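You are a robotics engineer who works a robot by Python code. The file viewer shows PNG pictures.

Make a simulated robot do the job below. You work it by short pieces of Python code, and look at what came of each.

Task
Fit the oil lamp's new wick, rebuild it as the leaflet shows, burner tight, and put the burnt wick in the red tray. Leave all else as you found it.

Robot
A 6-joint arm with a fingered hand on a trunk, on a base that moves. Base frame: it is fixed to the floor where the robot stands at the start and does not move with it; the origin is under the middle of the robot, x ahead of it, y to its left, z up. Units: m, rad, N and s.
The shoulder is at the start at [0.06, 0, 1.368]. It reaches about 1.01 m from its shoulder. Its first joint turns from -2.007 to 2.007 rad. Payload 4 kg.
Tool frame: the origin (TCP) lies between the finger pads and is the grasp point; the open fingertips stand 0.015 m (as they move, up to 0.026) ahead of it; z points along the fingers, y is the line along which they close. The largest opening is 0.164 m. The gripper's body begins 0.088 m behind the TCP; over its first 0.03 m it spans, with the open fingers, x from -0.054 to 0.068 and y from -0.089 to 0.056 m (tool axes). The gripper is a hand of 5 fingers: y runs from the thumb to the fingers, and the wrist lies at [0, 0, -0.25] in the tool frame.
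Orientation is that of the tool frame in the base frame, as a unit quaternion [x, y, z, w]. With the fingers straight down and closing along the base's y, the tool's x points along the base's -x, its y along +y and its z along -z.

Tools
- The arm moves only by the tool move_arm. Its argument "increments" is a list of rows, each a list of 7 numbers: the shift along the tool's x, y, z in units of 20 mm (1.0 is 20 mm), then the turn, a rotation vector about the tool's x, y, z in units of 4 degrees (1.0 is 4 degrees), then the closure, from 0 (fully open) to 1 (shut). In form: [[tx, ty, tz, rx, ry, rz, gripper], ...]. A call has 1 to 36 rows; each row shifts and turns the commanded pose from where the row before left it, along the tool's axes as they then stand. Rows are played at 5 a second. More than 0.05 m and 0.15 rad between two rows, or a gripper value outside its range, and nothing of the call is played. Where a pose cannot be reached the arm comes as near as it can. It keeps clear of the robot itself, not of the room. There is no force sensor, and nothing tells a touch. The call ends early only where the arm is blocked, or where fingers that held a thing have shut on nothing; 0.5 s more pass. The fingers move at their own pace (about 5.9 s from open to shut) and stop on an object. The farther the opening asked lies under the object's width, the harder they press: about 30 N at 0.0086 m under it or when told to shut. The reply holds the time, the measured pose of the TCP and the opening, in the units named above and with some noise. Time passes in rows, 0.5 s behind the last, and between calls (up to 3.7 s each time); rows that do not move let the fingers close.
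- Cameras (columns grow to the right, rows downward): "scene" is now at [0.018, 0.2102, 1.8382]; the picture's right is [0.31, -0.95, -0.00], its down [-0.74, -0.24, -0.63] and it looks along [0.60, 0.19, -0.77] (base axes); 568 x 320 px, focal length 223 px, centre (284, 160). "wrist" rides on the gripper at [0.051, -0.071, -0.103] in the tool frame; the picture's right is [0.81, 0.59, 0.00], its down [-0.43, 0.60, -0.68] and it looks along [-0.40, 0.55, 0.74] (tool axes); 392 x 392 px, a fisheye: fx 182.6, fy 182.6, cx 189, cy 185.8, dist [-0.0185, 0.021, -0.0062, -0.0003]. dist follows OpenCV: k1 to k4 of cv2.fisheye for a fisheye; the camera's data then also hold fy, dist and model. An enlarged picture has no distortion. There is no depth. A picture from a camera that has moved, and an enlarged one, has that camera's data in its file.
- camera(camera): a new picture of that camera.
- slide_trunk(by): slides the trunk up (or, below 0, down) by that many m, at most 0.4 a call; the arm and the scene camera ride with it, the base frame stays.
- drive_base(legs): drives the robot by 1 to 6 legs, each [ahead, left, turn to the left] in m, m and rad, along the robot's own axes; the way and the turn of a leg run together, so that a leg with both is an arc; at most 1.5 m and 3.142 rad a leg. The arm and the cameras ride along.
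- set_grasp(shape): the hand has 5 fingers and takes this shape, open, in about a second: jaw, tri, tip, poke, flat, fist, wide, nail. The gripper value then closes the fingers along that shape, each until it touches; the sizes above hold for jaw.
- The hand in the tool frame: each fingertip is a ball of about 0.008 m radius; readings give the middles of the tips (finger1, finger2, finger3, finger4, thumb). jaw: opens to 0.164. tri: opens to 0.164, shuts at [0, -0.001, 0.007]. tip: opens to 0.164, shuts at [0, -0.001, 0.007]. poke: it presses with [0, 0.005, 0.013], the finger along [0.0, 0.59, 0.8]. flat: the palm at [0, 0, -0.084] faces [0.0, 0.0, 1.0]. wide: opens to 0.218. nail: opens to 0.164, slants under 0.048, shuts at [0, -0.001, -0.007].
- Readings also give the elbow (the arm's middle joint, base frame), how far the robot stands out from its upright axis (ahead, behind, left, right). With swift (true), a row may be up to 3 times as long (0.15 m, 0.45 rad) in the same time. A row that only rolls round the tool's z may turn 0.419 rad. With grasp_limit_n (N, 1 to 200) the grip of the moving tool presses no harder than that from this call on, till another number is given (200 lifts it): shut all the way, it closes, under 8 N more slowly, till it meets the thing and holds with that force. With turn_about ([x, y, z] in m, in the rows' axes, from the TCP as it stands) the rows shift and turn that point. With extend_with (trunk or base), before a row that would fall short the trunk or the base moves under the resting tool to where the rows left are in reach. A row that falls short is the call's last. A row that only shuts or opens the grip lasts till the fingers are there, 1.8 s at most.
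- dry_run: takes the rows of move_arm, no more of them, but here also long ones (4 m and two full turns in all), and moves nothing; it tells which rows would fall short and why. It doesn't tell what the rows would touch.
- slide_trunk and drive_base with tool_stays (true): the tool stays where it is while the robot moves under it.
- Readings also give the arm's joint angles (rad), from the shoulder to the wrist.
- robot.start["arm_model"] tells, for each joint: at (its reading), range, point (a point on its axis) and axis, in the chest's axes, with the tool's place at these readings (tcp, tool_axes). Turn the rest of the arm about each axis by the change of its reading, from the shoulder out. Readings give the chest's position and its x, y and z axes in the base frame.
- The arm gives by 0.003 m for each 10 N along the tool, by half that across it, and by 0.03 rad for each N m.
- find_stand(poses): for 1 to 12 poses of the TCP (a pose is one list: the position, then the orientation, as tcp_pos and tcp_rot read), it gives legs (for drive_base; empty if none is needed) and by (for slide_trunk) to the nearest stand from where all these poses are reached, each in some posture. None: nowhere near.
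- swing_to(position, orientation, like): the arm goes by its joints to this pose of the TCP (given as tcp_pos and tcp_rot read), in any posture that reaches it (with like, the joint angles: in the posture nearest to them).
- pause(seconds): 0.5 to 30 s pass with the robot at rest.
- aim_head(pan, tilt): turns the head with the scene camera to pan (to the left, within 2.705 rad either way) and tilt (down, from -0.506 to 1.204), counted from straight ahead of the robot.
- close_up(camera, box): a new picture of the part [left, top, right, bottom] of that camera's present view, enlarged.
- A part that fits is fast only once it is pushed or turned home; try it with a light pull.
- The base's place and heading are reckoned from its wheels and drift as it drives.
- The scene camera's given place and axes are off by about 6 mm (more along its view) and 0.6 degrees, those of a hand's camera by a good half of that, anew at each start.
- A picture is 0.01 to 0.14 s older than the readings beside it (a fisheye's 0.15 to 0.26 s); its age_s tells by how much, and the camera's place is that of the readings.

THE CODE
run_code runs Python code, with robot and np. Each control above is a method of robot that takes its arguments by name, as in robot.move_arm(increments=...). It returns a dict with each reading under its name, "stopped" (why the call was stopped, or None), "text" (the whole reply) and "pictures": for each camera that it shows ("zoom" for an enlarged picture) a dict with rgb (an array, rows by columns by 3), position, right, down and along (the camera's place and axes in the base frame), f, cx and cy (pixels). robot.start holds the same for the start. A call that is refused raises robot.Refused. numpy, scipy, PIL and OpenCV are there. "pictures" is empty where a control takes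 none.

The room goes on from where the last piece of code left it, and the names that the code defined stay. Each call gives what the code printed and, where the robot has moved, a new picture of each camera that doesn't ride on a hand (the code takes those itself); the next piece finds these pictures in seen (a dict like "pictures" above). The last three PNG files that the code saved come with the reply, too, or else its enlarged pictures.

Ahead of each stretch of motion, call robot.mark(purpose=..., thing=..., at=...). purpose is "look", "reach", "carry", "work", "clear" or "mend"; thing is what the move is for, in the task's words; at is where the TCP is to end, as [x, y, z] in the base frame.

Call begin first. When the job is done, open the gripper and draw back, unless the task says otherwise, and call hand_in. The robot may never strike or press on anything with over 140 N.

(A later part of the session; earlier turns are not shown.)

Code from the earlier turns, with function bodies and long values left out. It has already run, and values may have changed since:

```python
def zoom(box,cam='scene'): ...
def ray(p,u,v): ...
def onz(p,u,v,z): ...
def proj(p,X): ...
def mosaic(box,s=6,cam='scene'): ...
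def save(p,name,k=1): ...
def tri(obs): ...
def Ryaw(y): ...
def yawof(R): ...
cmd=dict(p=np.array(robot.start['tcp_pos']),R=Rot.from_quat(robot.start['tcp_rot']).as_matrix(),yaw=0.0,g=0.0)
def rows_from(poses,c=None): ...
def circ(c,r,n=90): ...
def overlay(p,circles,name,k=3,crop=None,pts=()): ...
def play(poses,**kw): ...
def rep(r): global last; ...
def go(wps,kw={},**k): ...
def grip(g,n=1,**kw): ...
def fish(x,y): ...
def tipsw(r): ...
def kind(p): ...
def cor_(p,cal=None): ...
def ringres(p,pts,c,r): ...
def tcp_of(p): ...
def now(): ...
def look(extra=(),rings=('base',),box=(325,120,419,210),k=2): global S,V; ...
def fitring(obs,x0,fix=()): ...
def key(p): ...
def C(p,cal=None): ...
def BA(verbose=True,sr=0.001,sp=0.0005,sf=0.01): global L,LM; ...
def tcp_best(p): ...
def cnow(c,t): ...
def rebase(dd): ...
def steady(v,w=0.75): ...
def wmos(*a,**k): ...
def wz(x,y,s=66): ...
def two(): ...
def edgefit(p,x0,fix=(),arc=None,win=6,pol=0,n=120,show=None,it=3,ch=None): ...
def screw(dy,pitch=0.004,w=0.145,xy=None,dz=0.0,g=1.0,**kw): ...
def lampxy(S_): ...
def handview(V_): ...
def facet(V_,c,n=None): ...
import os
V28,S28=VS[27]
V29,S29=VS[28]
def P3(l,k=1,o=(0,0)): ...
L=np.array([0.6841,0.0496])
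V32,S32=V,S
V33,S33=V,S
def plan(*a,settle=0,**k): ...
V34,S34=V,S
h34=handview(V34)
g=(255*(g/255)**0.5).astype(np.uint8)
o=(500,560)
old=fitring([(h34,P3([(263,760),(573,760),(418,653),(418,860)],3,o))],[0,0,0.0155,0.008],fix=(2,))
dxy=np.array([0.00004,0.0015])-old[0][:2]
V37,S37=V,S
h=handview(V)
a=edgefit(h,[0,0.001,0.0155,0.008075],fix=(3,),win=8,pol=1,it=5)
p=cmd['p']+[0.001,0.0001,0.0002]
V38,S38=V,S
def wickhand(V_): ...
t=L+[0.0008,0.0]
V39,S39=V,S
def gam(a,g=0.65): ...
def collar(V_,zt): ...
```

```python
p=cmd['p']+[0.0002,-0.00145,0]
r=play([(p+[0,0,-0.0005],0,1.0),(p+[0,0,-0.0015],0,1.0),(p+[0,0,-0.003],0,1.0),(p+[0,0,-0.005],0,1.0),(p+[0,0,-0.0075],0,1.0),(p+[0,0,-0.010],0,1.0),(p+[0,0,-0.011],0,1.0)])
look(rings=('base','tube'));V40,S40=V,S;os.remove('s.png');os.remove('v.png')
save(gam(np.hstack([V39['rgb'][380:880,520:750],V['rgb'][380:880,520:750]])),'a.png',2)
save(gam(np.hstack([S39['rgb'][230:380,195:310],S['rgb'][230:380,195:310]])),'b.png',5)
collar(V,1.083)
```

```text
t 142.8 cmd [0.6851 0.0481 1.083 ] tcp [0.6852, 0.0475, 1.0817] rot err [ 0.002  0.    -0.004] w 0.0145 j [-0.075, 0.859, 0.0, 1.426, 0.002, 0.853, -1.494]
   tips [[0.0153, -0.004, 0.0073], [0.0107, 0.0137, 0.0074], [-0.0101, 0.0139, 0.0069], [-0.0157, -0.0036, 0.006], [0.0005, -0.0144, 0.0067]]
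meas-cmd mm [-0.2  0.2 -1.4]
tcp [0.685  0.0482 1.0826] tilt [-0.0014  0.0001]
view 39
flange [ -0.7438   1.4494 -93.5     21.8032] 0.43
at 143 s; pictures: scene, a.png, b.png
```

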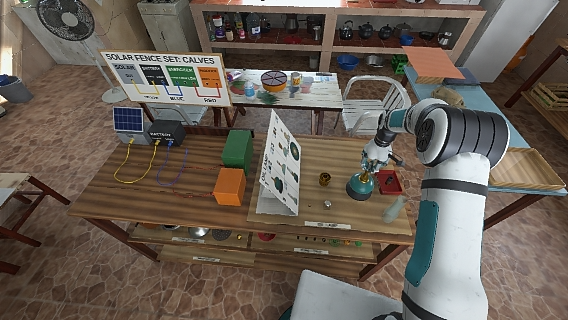

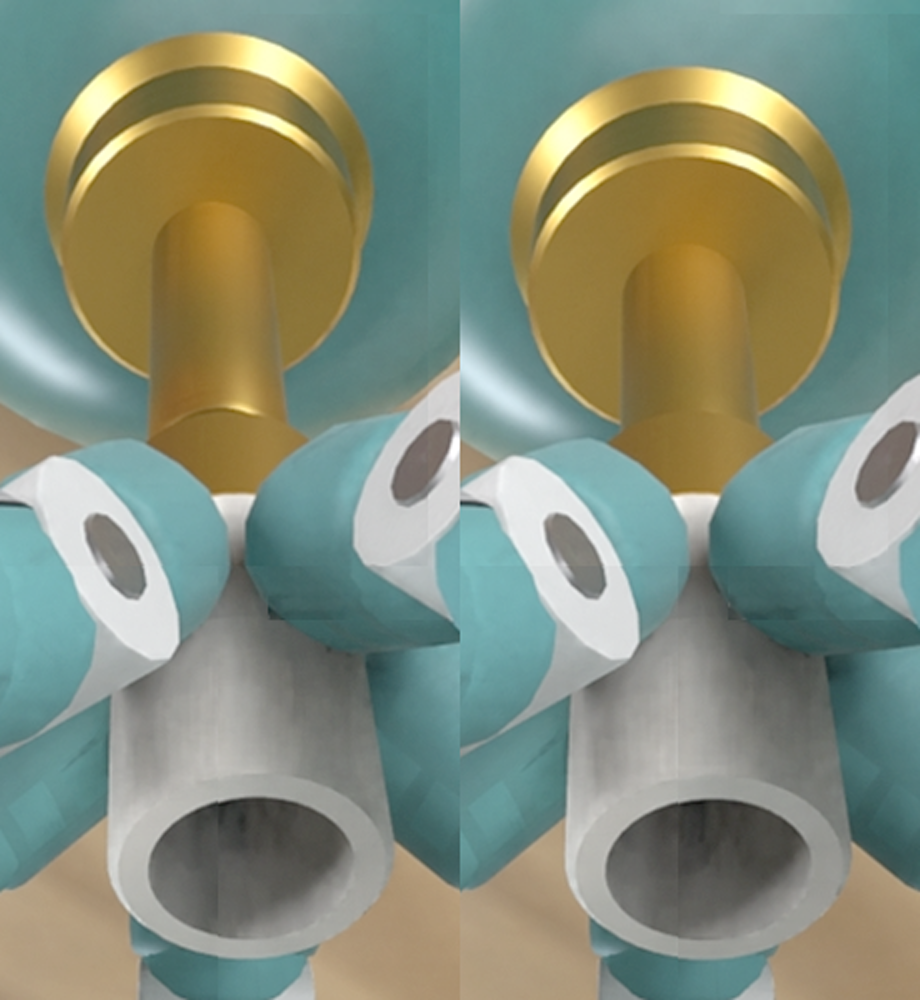

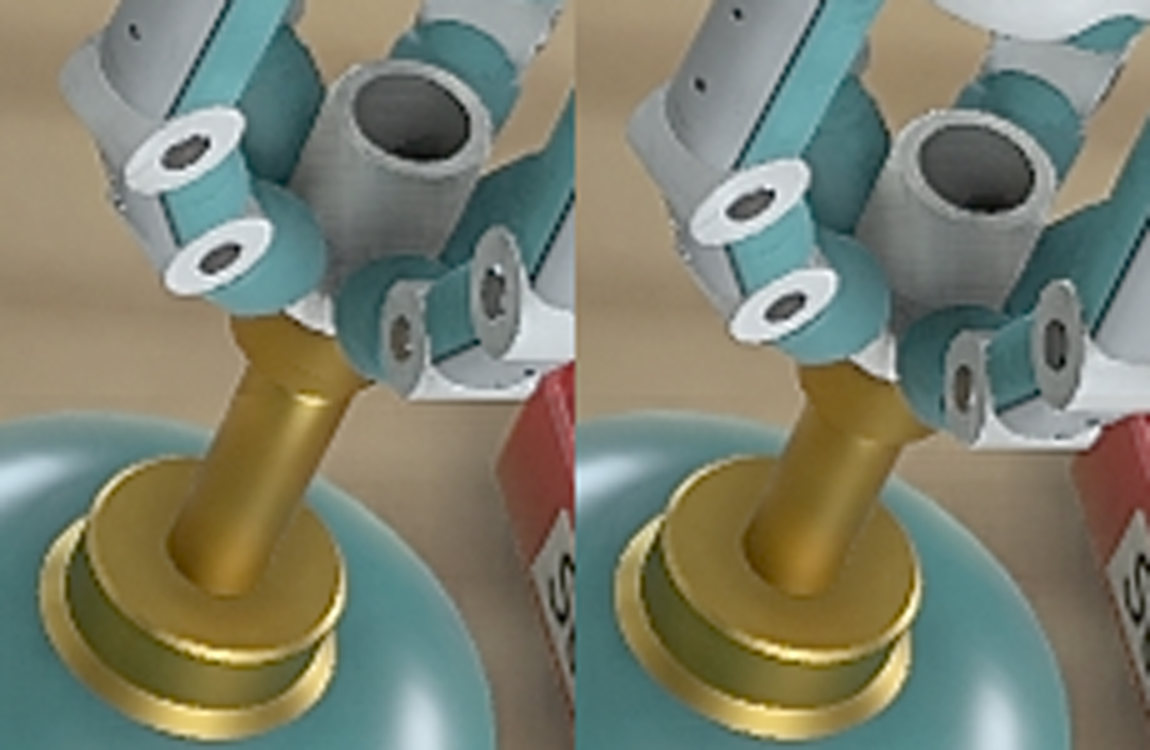

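```python
robot.mark(purpose='work',thing='new wick',at=[float(L[0]),float(L[1]),1.039])
r=go([[cmd['p'][0]-0.0004,cmd['p'][1]-0.0001,1.0385]],v=0.007,a=0.002,settle=1)
look(rings=('base','tube'));V41,S41=V,S;os.remove('s.png');os.remove('v.png')
save(gam(np.hstack([V33['rgb'][470:880,520:750],V['rgb'][470:880,520:750]])),'a.png',3)
save(gam(np.hstack([S33['rgb'][260:380,195:310],S['rgb'][260:380,195:310]])),'b.png',5)
```

```text
t 144.9 cmd [0.6847 0.048  1.0385] tcp [0.6854, 0.048, 1.0368] rot err [ 0.002  0.    -0.004] w 0.0145 j [-0.073, 0.939, 0.0, 1.408, 0.002, 0.792, -1.496]
   tips [[0.0153, -0.004, 0.0073], [0.0097, 0.0147, 0.0058], [-0.0101, 0.0139, 0.0069], [-0.0151, -0.0053, 0.0057], [0.0005, -0.0144, 0.0067]]
meas-cmd mm [-0.   0.2 -1.2]
tcp [0.6847 0.0481 1.0382] tilt [-0.0016 -0.0007]
view 40
at 145 s; pictures: scene, a.png, b.png
```

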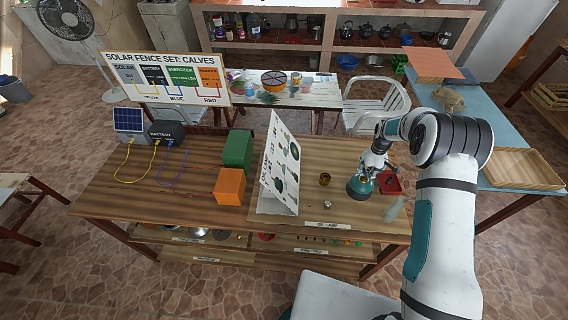

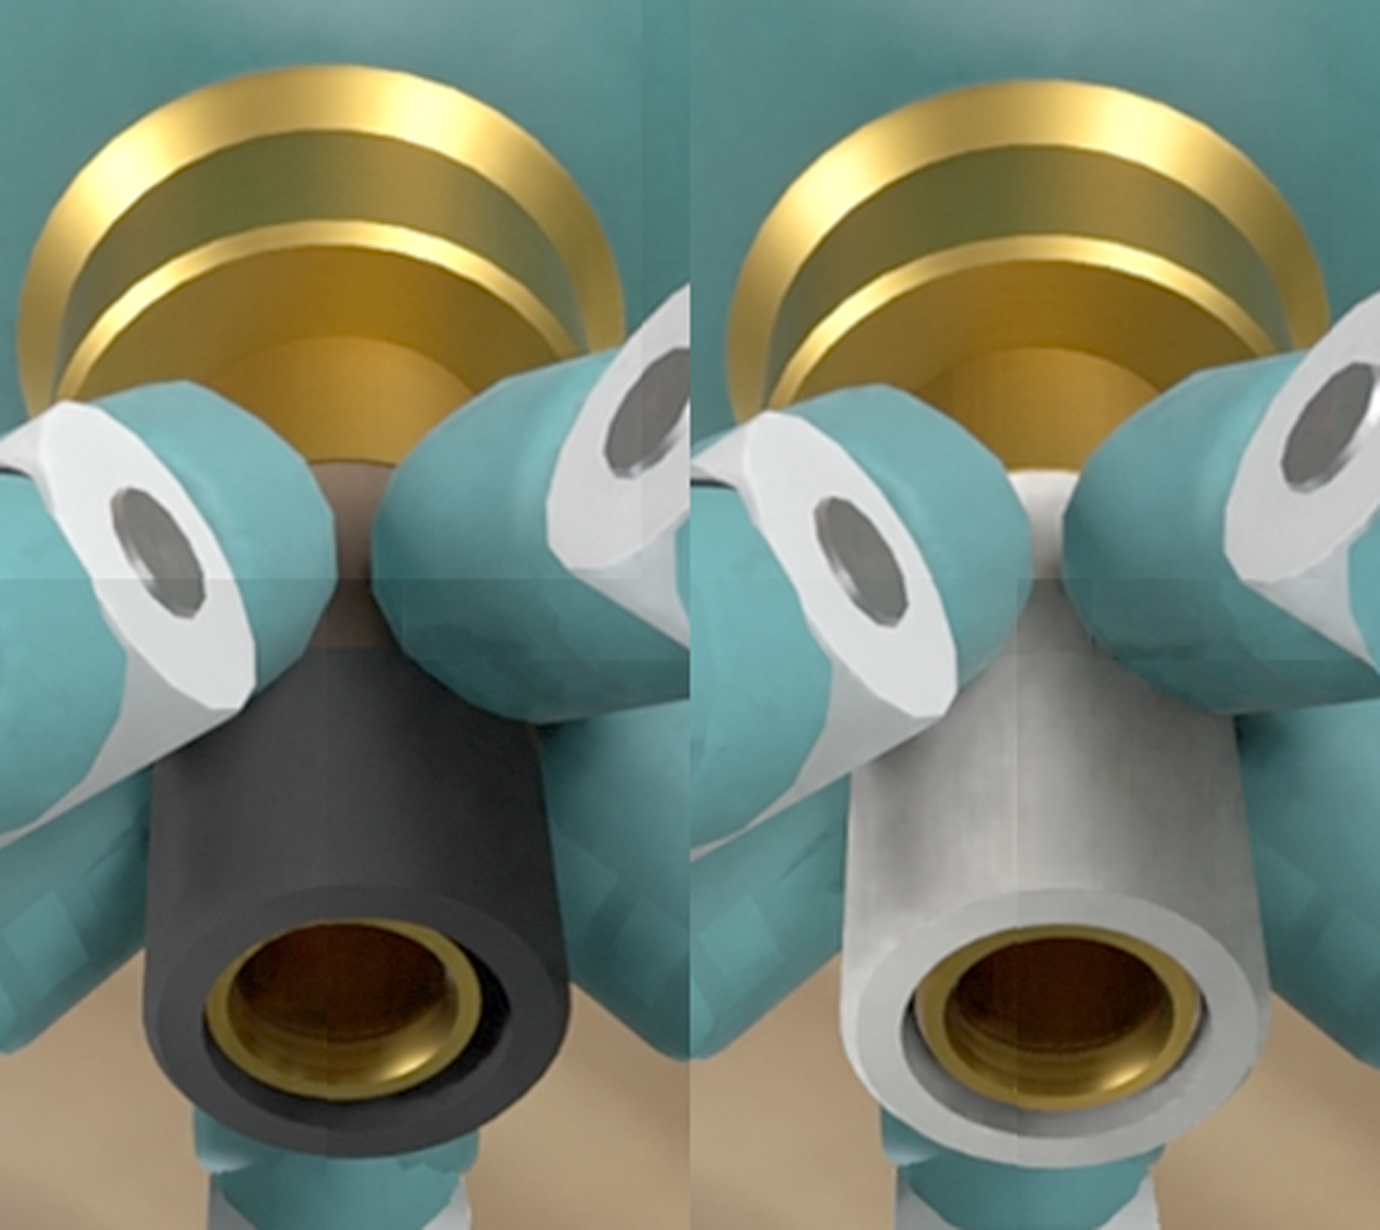

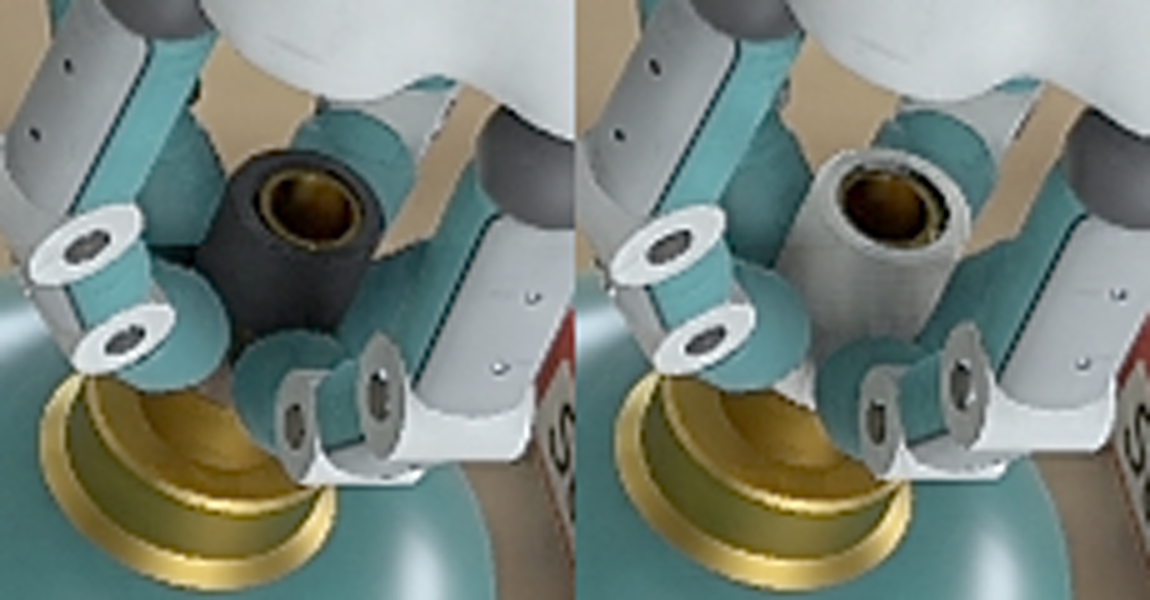

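```python
p=cmd['p']+[0,0,-0.002]
r=play([(p,0,1.0),(p,0,1.0)])
robot.mark(purpose='clear',thing='new wick',at=[float(L[0]),float(L[1]),1.037])
r=grip(0.78)
look(rings=('base','tube'));V42,S42=V,S;os.remove('v.png')
save(gam(np.hstack([V32['rgb'][470:900,520:750],V['rgb'][470:900,520:750]])),'a.png',3)
print(lampxy(S))
```

```text
t 145.4 cmd [0.6847 0.048  1.0365] tcp [0.6852, 0.0482, 1.0365] rot err [ 0.002 -0.002 -0.004] w 0.0146 j [-0.075, 0.939, 0.0, 1.41, 0.002, 0.789, -1.494]
   tips [[0.0153, -0.004, 0.0073], [0.0097, 0.0147, 0.0058], [-0.0101, 0.0139, 0.0069], [-0.0151, -0.005, 0.0076], [0.0005, -0.0144, 0.0067]]
t 146.9 cmd [0.6847 0.048  1.0365] tcp [0.6849, 0.0468, 1.0351] rot err [ 0.     0.    -0.004] w 0.0363 j [-0.075, 0.942, 0.0, 1.408, 0.002, 0.789, -1.494]
   tips [[0.0255, -0.0086, 0.0064], [0.0153, 0.0207, 0.007], [-0.0163, 0.0209, 0.0068], [-0.0252, -0.0072, 0.0075], [-0.0004, -0.0278, 0.0068]]
meas-cmd mm [ 0.1 -0.6 -0.6]
tcp [0.6847 0.0479 1.0363] tilt [-0.0001 -0.0006]
view 41
(array([0.6841, 0.0502, 0.894 , 0.0618]), 0.24)
at 147 s; pictures: scene, s.png, a.png
```

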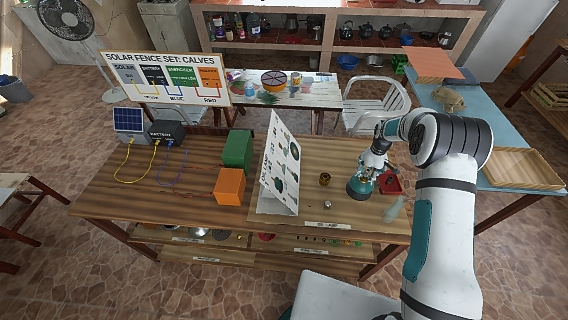

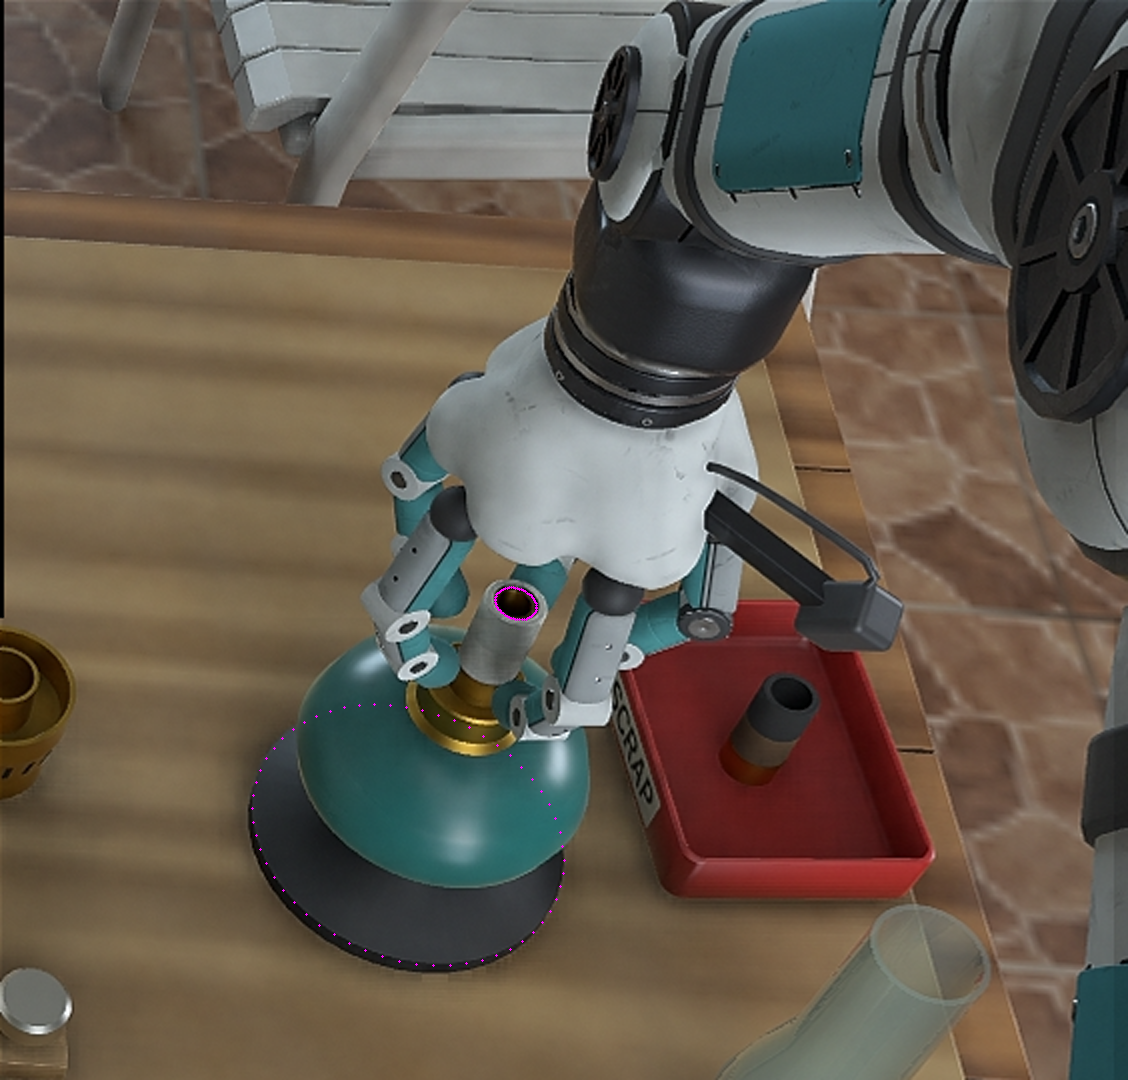

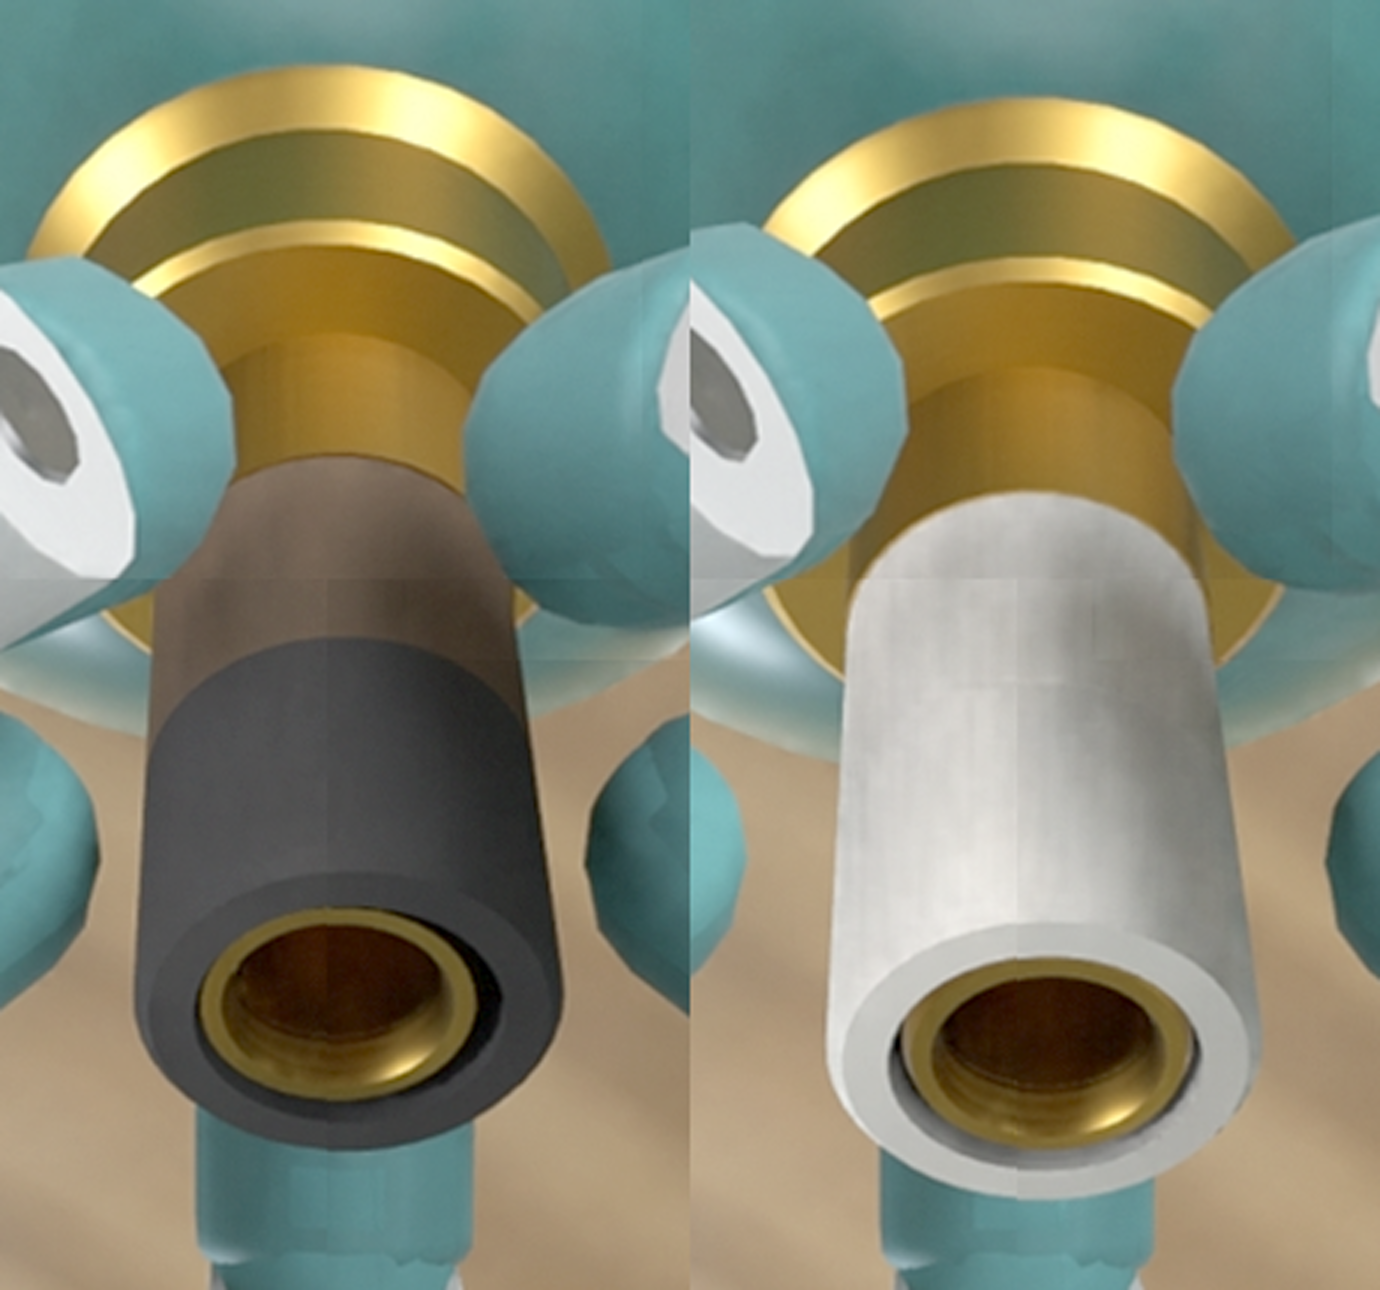

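```python
t=np.array([0.675,0.2202])
robot.mark(purpose='reach',thing='burner',at=[0.675,0.22,0.941])
r=go([[*cmd['p'][:2],1.115],[0.678,0.16,1.11],[*t,1.04],[*t,0.9412]],yaw=1.25,g=0.52,v=0.028,a=0.005,blend=[0.03,0.05,0.04],yspan=(0.15,0.8),gspan=(0.1,0.65),settle=1)
look(rings=('base',),box=(290,135,384,215));V43,S43=V,S
def burnerhand(V_,z=0.006):
    a=edgefit(handview(V_),[0.0005,0.0014,z,0.0120],fix=(2,),win=9,pol=1,it=6);print('burner tube',a[0]*1000,a[1]);return a[0]
burnerhand(V29);burnerhand(V28);burnerhand(V)
```

```text
t 151.1 cmd [0.675  0.2202 0.9412] tcp [0.6759, 0.2204, 0.9398] rot err [-0.004   0.0021 -0.003 ] w 0.0792 j [-0.342, 1.206, 0.0, 1.175, -0.003, 0.761, -2.471]
   tips [[0.044, -0.014, 0.0064], [0.0286, 0.0389, 0.0068], [-0.0279, 0.0382, 0.0066], [-0.0452, -0.0154, 0.007], [-0.0003, -0.047, 0.0074]]
meas-cmd mm [ 0.8 -0.6 -1.2]
tcp [0.6752 0.22   0.9408] tilt [ 0.0005 -0.0055]
view 42
burner tube [ 0.645   1.2905  6.     12.0743] 0.37
burner tube [ 0.6456  1.2722  6.     12.0808] 0.34
burner tube [ 1.4334  3.0885  6.     12.2657] 0.31
at 151 s; pictures: scene, v.png, s.png
```

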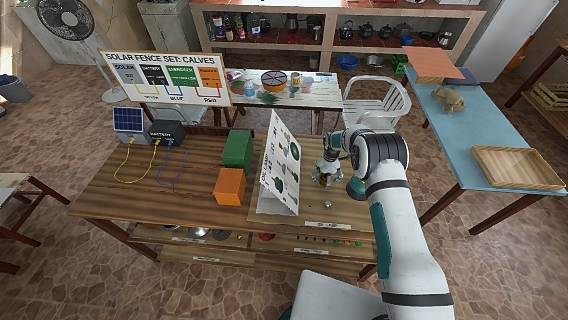

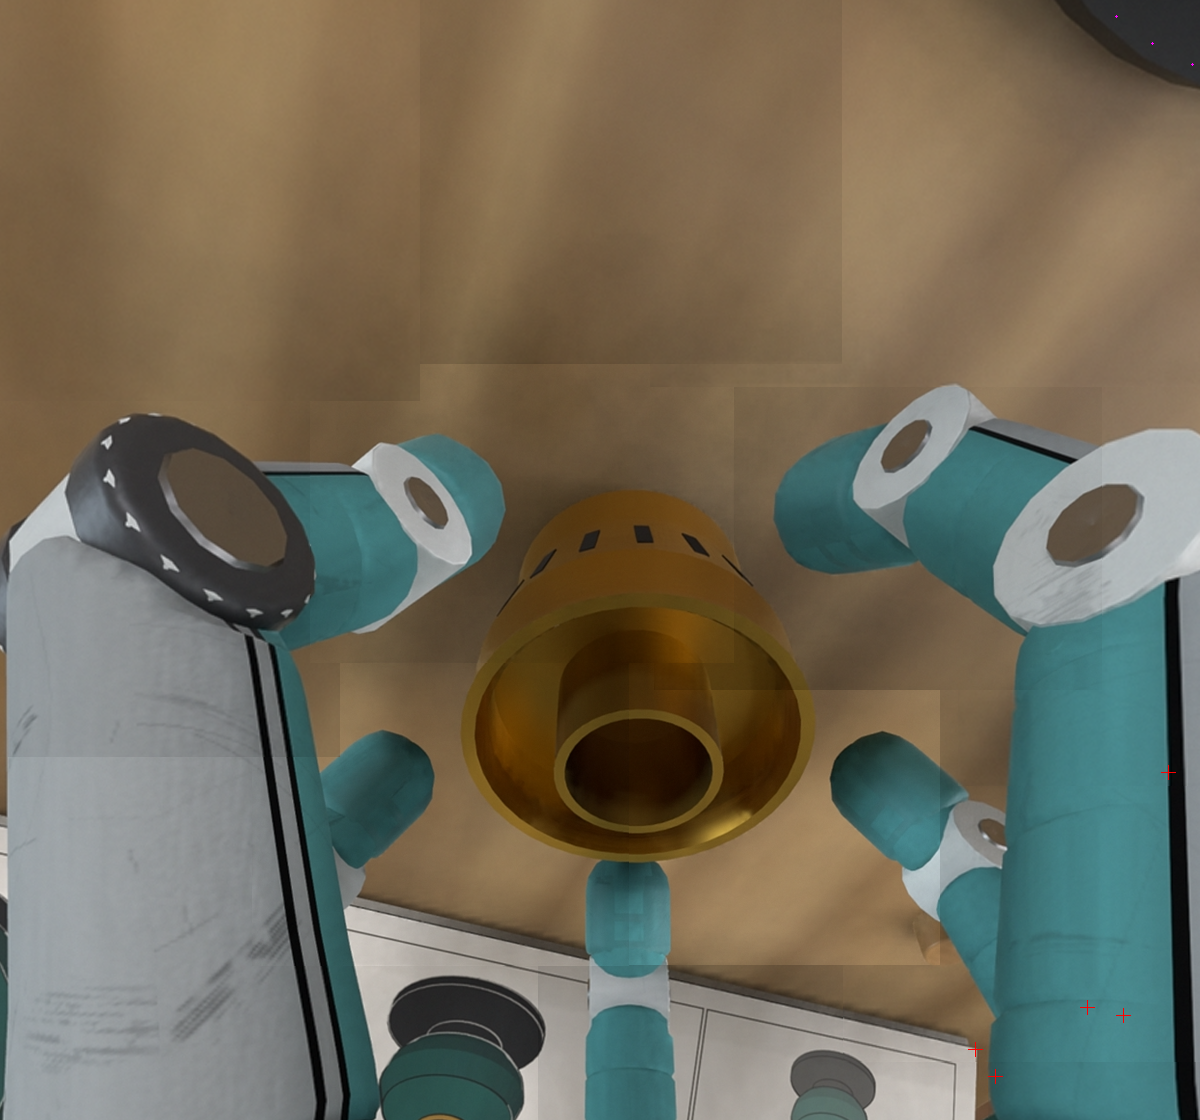

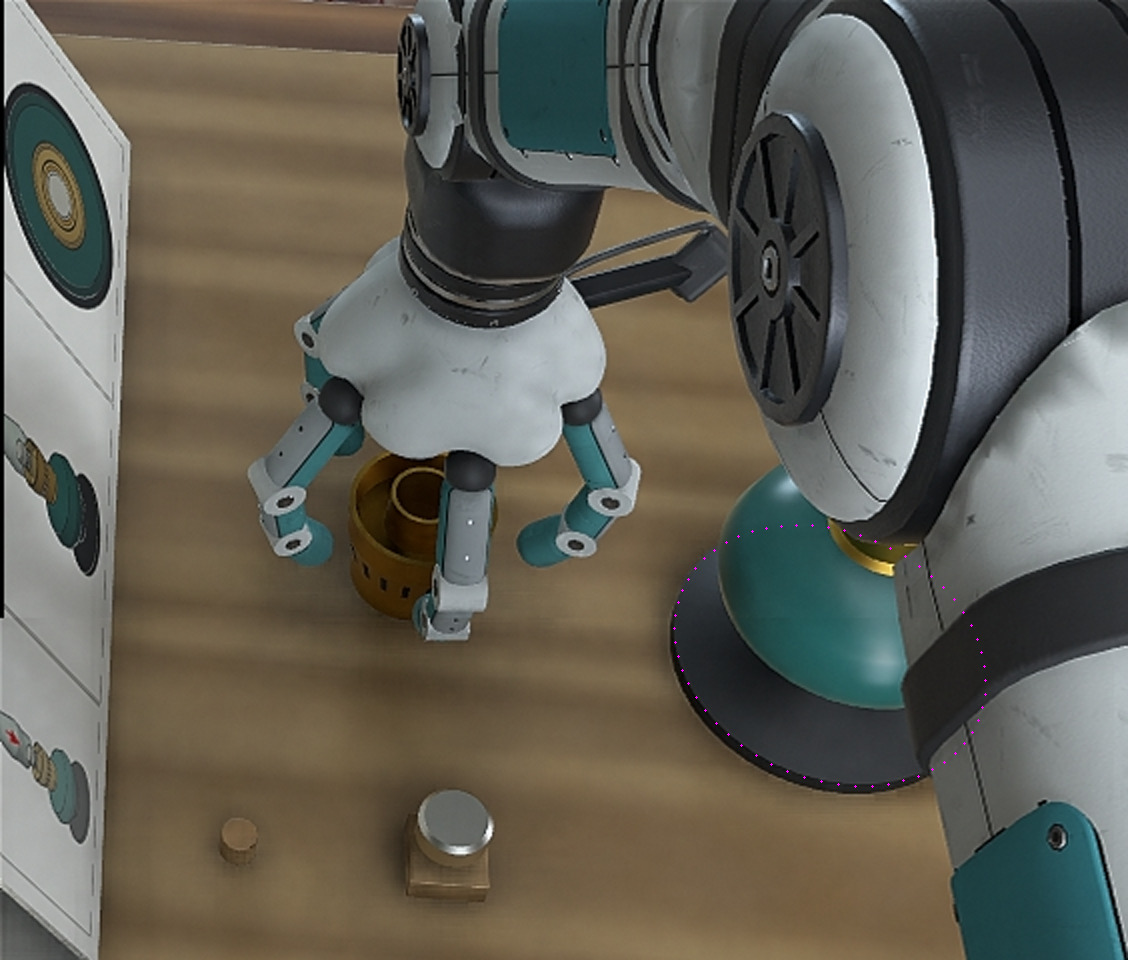

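```python
p=cmd['p']+[-0.0003,0.0004,0.0005]
r=play([(p,1.25,0.55),(p,1.25,1.0),(p,1.25,1.0)],grasp_limit_n=22)
assert 0.048<r['grip_width']<0.06
robot.mark(purpose='carry',thing='burner',at=[float(L[0]),float(L[1]),1.05])
t=np.array([0.6838,0.049])
r=go([[*cmd['p'][:2],1.05],[0.677,0.16,1.145],[*t,1.145],[*t,1.112]],v=0.028,a=0.006,blend=[0.05,0.05,0.025],settle=1)
look(rings=('base','tube'));V44,S44=V,S
b=burnerhand(V);collar(V28,1.129);collar(V44,1.111)
save(gam(np.hstack([S28['rgb'][190:390,195:345],S['rgb'][190:390,195:345]])),'b.png',5)
```

```text
t 153.3 cmd [0.6747 0.2206 0.9417] tcp [0.6747, 0.2204, 0.9402] rot err [-0.004   0.0021 -0.003 ] w 0.0538 j [-0.344, 1.204, 0.0, 1.176, -0.003, 0.761, -2.47]
   tips [[0.0335, -0.0102, 0.0051], [0.0203, 0.0259, 0.0066], [-0.0181, 0.0249, 0.0059], [-0.0304, -0.0103, 0.0064], [-0.0002, -0.0326, 0.0061]]
t 157.0 cmd [0.6838 0.049  1.112 ] tcp [0.6838, 0.0488, 1.1118] rot err [-0.0056  0.0009 -0.003 ] w 0.0541 j [-0.077, 0.808, 0.0, 1.431, -0.003, 0.901, -2.737]
   tips [[0.0338, -0.0117, 0.0049], [0.0195, 0.0284, 0.0062], [-0.0191, 0.0258, 0.0059], [-0.0304, -0.0103, 0.0064], [-0.0002, -0.0326, 0.0061]]
meas-cmd mm [-0.3 -0.6 -0.4]
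tcp [0.6837 0.0488 1.1119] tilt [-0.0005 -0.0051]
view 43
burner tube [ 0.3151  3.2214  6.     12.4247] 2.36
flange [   1.5914    1.211  -139.5      22.0123] 0.39
flange [   0.8741   -1.3419 -121.5      21.4562] 0.48
at 157 s; pictures: scene, v.png, s.png, b.png
```

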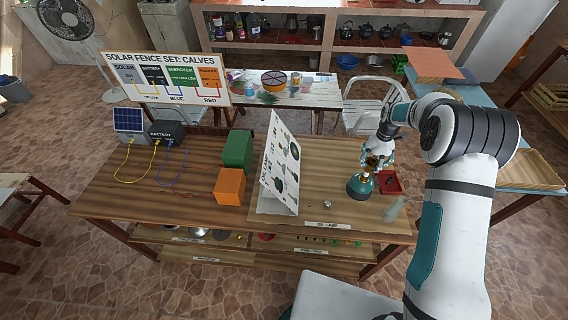

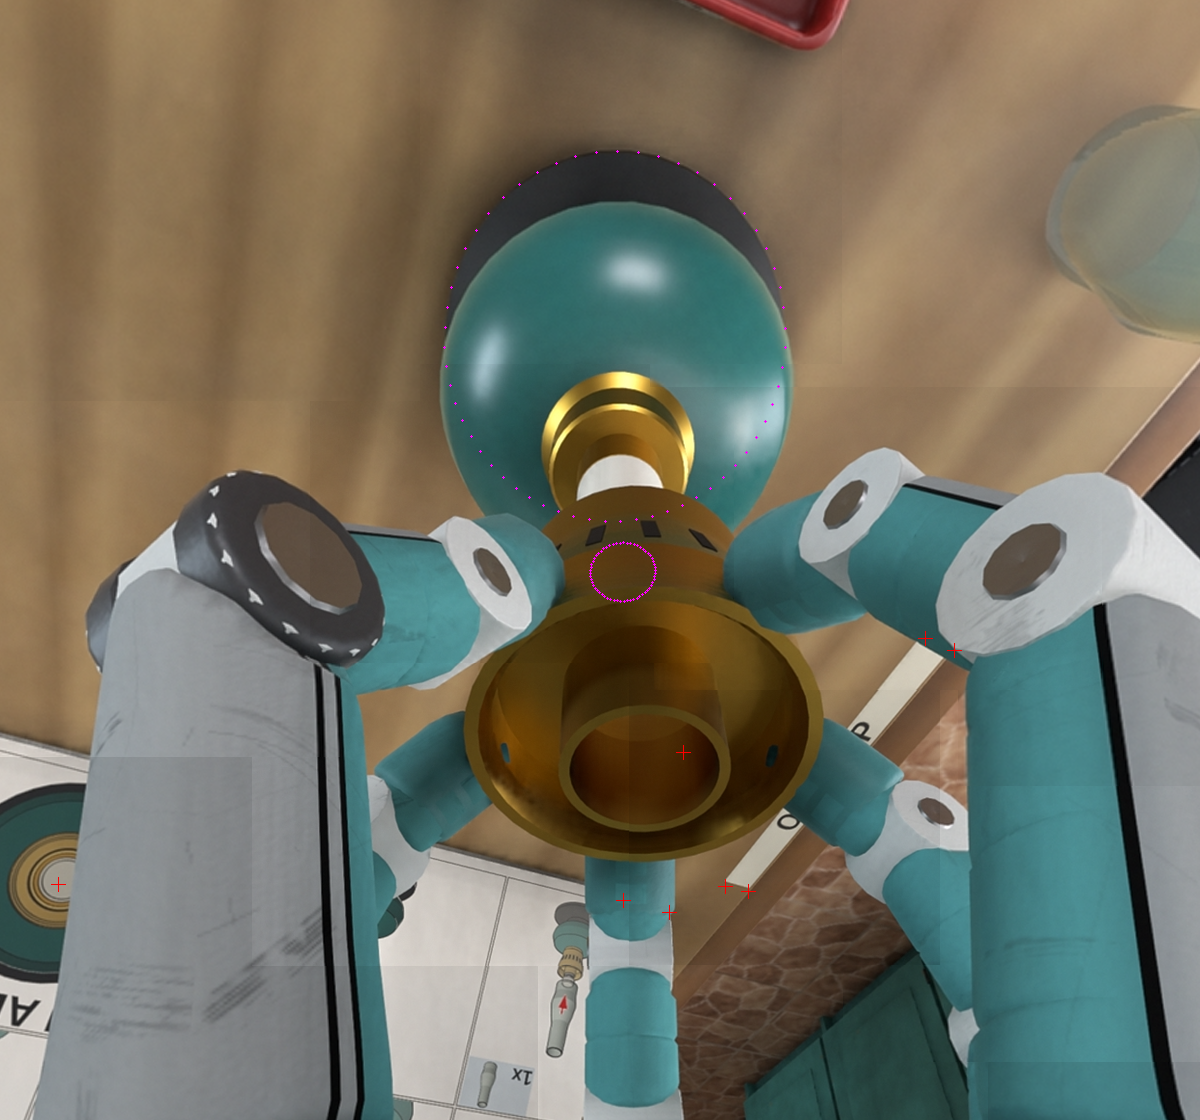

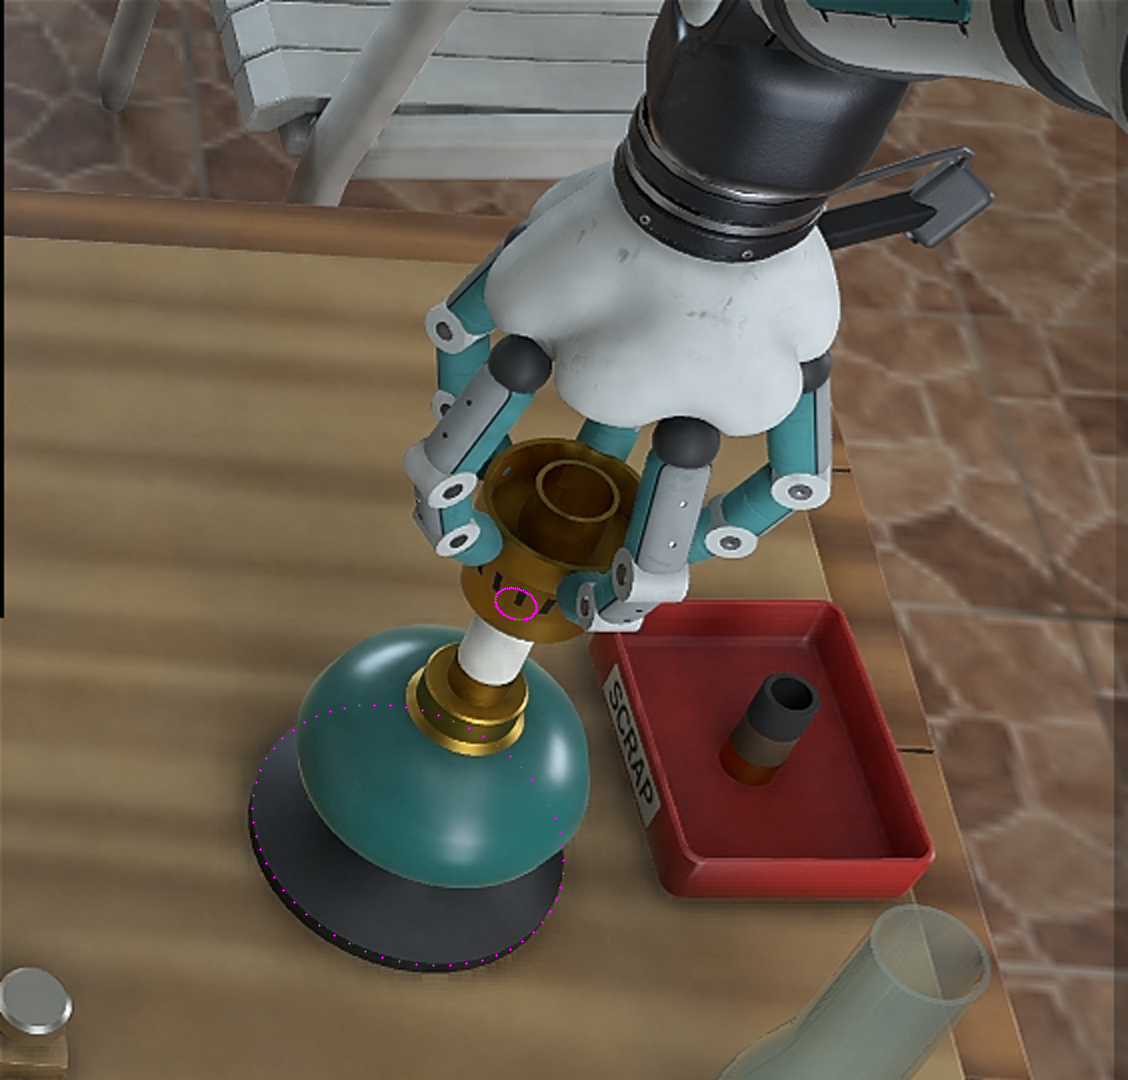

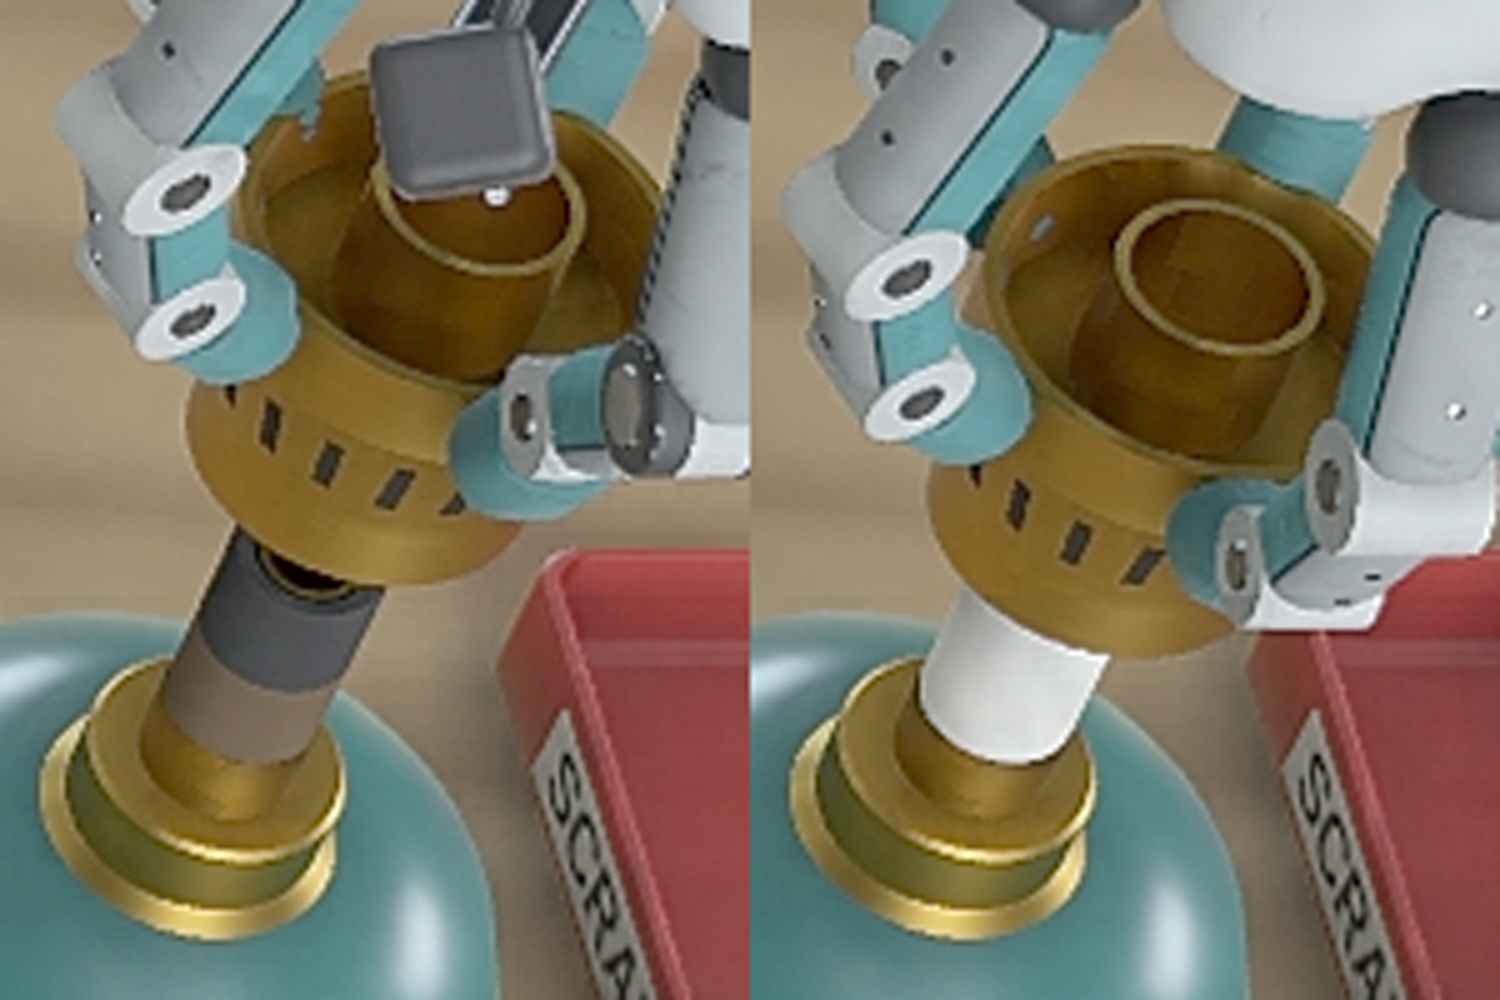

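```python
def offsets(V_,S_,z,r,zt,guess,winV=12):
    out=[]
    for p_,win in((V_,winV),(S_,3)):
        a=edgefit(p_,[*guess,z,r],fix=(2,),win=win,pol=1,it=3);a=edgefit(p_,a[0],fix=(2,),win=2.5,pol=1,it=3)
        f=edgefit(p_,[*L,0.9895,0.022],fix=(2,),win=9 if p_ is V_ else 3,pol=-1,ch=[1,0,-1.],it=5,arc=[(-75,75)])
        d_=L-C(p_)['position'][:2];d_/=np.linalg.norm(d_);n=np.array([-d_[1],d_[0]])
        e=(a[0][:2]-f[0][:2])*1000;print(a[0],a[1],f[0],f[1],'left',round(e@n,2),'along',round(e@d_,2));out.append((n,e@n))
    return np.linalg.solve([o[0] for o in out],[o[1] for o in out])
print(offsets(V44,S44,1.1188,0.0121,1.1115,L+[0.0008,-0.0005]))
print('bottom now',edgefit(S44,[L[0],L[1]-0.002,1.0655,0.0244],fix=(2,3),arc=[(-85,40)],win=4)[:2],'then',edgefit(S28,[*L,1.082,0.0244],fix=(2,3),arc=[(-85,40)],win=4)[:2])
print('bottom now w',edgefit(V44,[L[0],L[1],1.0655,0.0249],fix=(2,3),arc=[(-45,45)],win=9)[:2],'then',edgefit(V28,[*L,1.082,0.0249],fix=(2,3),arc=[(-45,45)],win=9)[:2])
overlay(C(S44),[([*L,1.1188],0.0121),([*L,1.0655],0.0244),([*L,0.9895],0.022),([*L,1.111],0.0295)],'a.png',6,(195,200,345,390))
overlay(C(V44),[([*L,1.1188],0.0121),([*L,1.0655],0.0249),([*L,0.9895],0.022),([*L,1.111],0.0295)],'b.png',2,(440,340,860,880))
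```

```text
[0.6813 0.0495 1.1188 0.0123] 0.8 [0.685  0.0488 0.9895 0.0215] 0.45 left 2.5 along 2.76
[0.6865 0.0466 1.1188 0.0119] 0.23 [0.6843 0.0501 0.9895 0.0223] 0.36 left -2.85 along 3.01
[-1.0872 -2.6639]
bottom now (array([0.6844, 0.0474, 1.0655, 0.0244]), 0.29) then (array([0.684 , 0.0498, 1.082 , 0.0244]), 0.66)
bottom now w (array([0.682 , 0.049 , 1.0655, 0.0249]), 0.65) then (array([0.6851, 0.0496, 1.082 , 0.0249]), 0.86)
at 157 s; pictures: a.png, b.png
```

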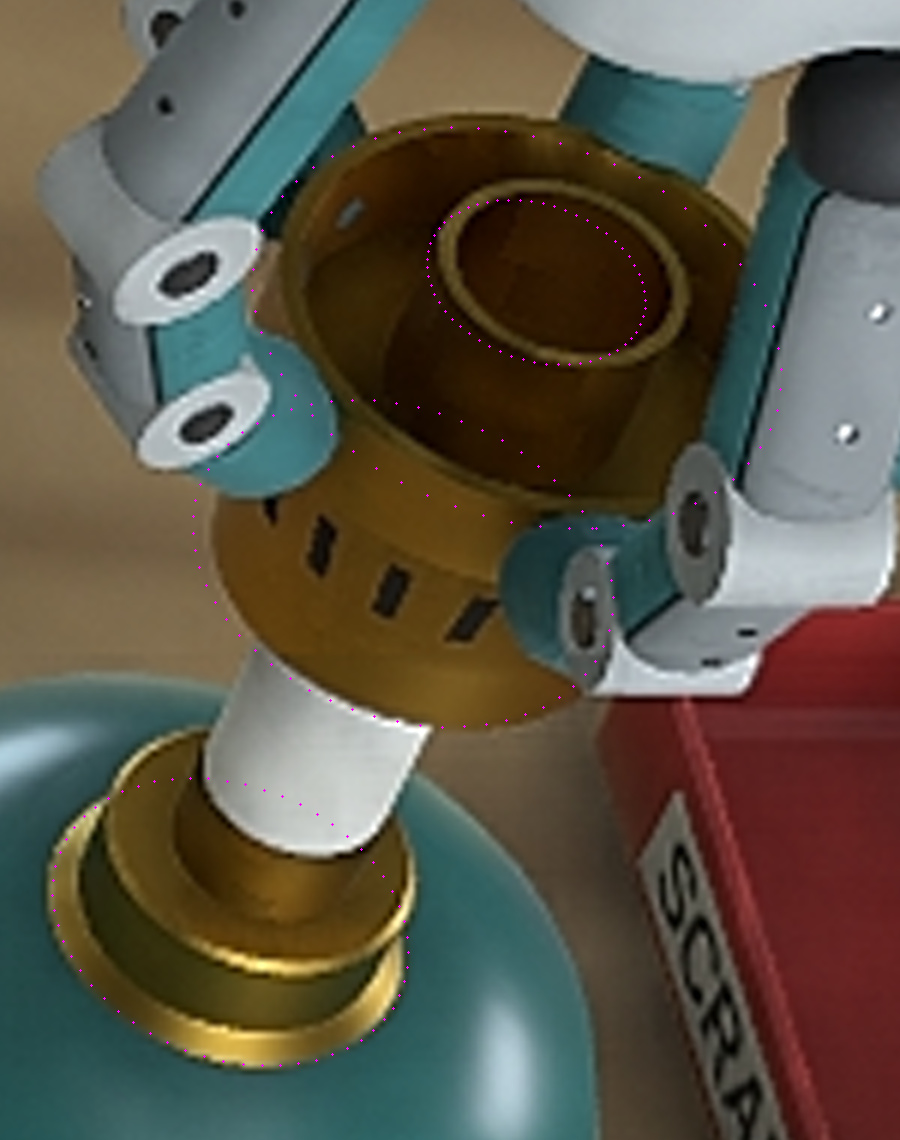

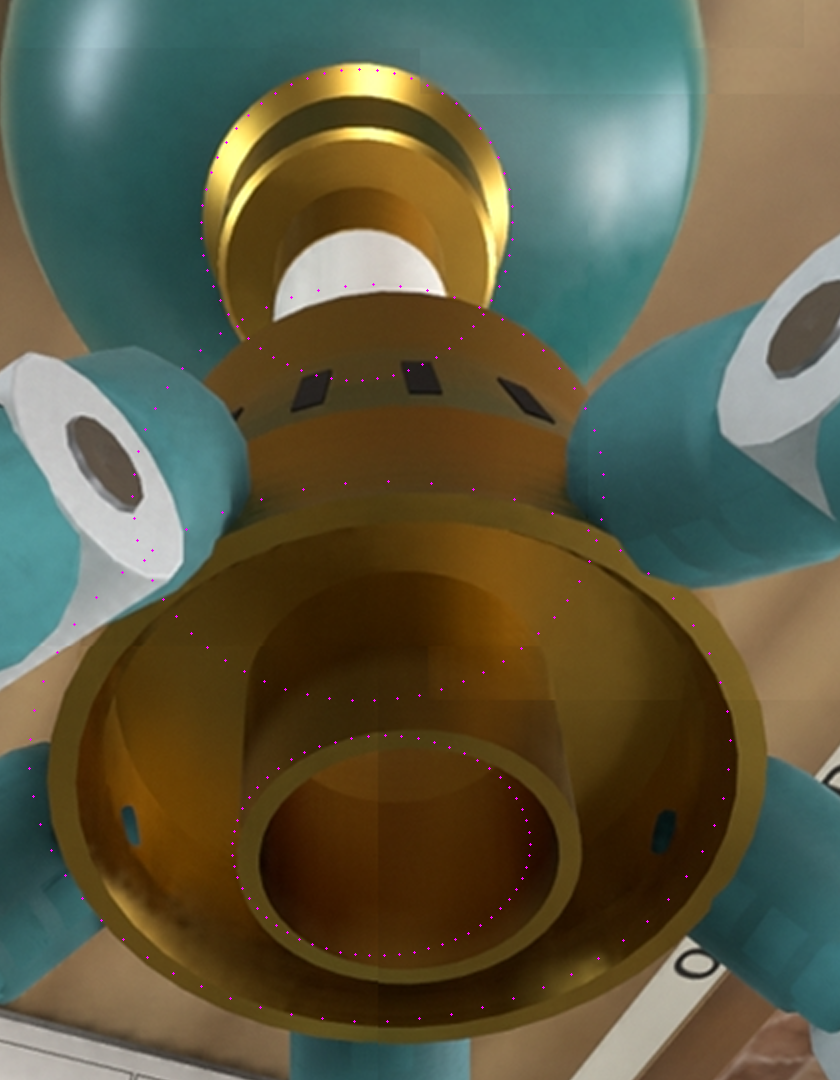

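```python
t=cmd['p'][:2]+[0.0014,0.00235]
r=go([[*t,1.107],[*t,1.097]],v=0.004,a=0.002,blend=0.002,settle=1)
look(rings=('base','tube'));V45,S45=V,S
print(offsets(V45,S45,1.1063,0.0120,1.0965,L))
print('bottom',edgefit(S45,[*L,1.0515,0.0244],fix=(2,3),arc=[(-85,40)],win=4)[:2],edgefit(V45,[*L,1.0515,0.0244],fix=(2,3),arc=[(-45,45)],win=9)[:2])
```

```text
t 158.3 cmd [0.6852 0.0513 1.097 ] tcp [0.684, 0.0498, 1.0957] rot err [-0.004   0.0021 -0.003 ] w 0.0541 j [-0.08, 0.838, 0.0, 1.424, -0.003, 0.88, -2.733]
   tips [[0.0338, -0.0117, 0.0049], [0.0195, 0.0284, 0.0062], [-0.0191, 0.0258, 0.0059], [-0.0304, -0.0103, 0.0064], [-0.0002, -0.0326, 0.0061]]
meas-cmd mm [-0.1 -1.2 -1.7]
tcp [0.6852 0.051  1.0965] tilt [-0.0014 -0.0049]
view 44
[0.6845 0.0496 1.1063 0.0119] 0.38 [0.6839 0.0492 0.9895 0.0217] 0.42 left -0.67 along -0.11
[0.6855 0.0497 1.1063 0.0119] 0.23 [0.6839 0.0502 0.9895 0.022 ] 0.36 left -0.09 along 1.68
[ 1.2072 -0.4008]
bottom (array([0.6848, 0.0499, 1.0515, 0.0244]), 0.63) (array([0.6841, 0.0503, 1.0515, 0.0244]), 2.02)
at 158 s; pictures: scene, v.png, s.png
```

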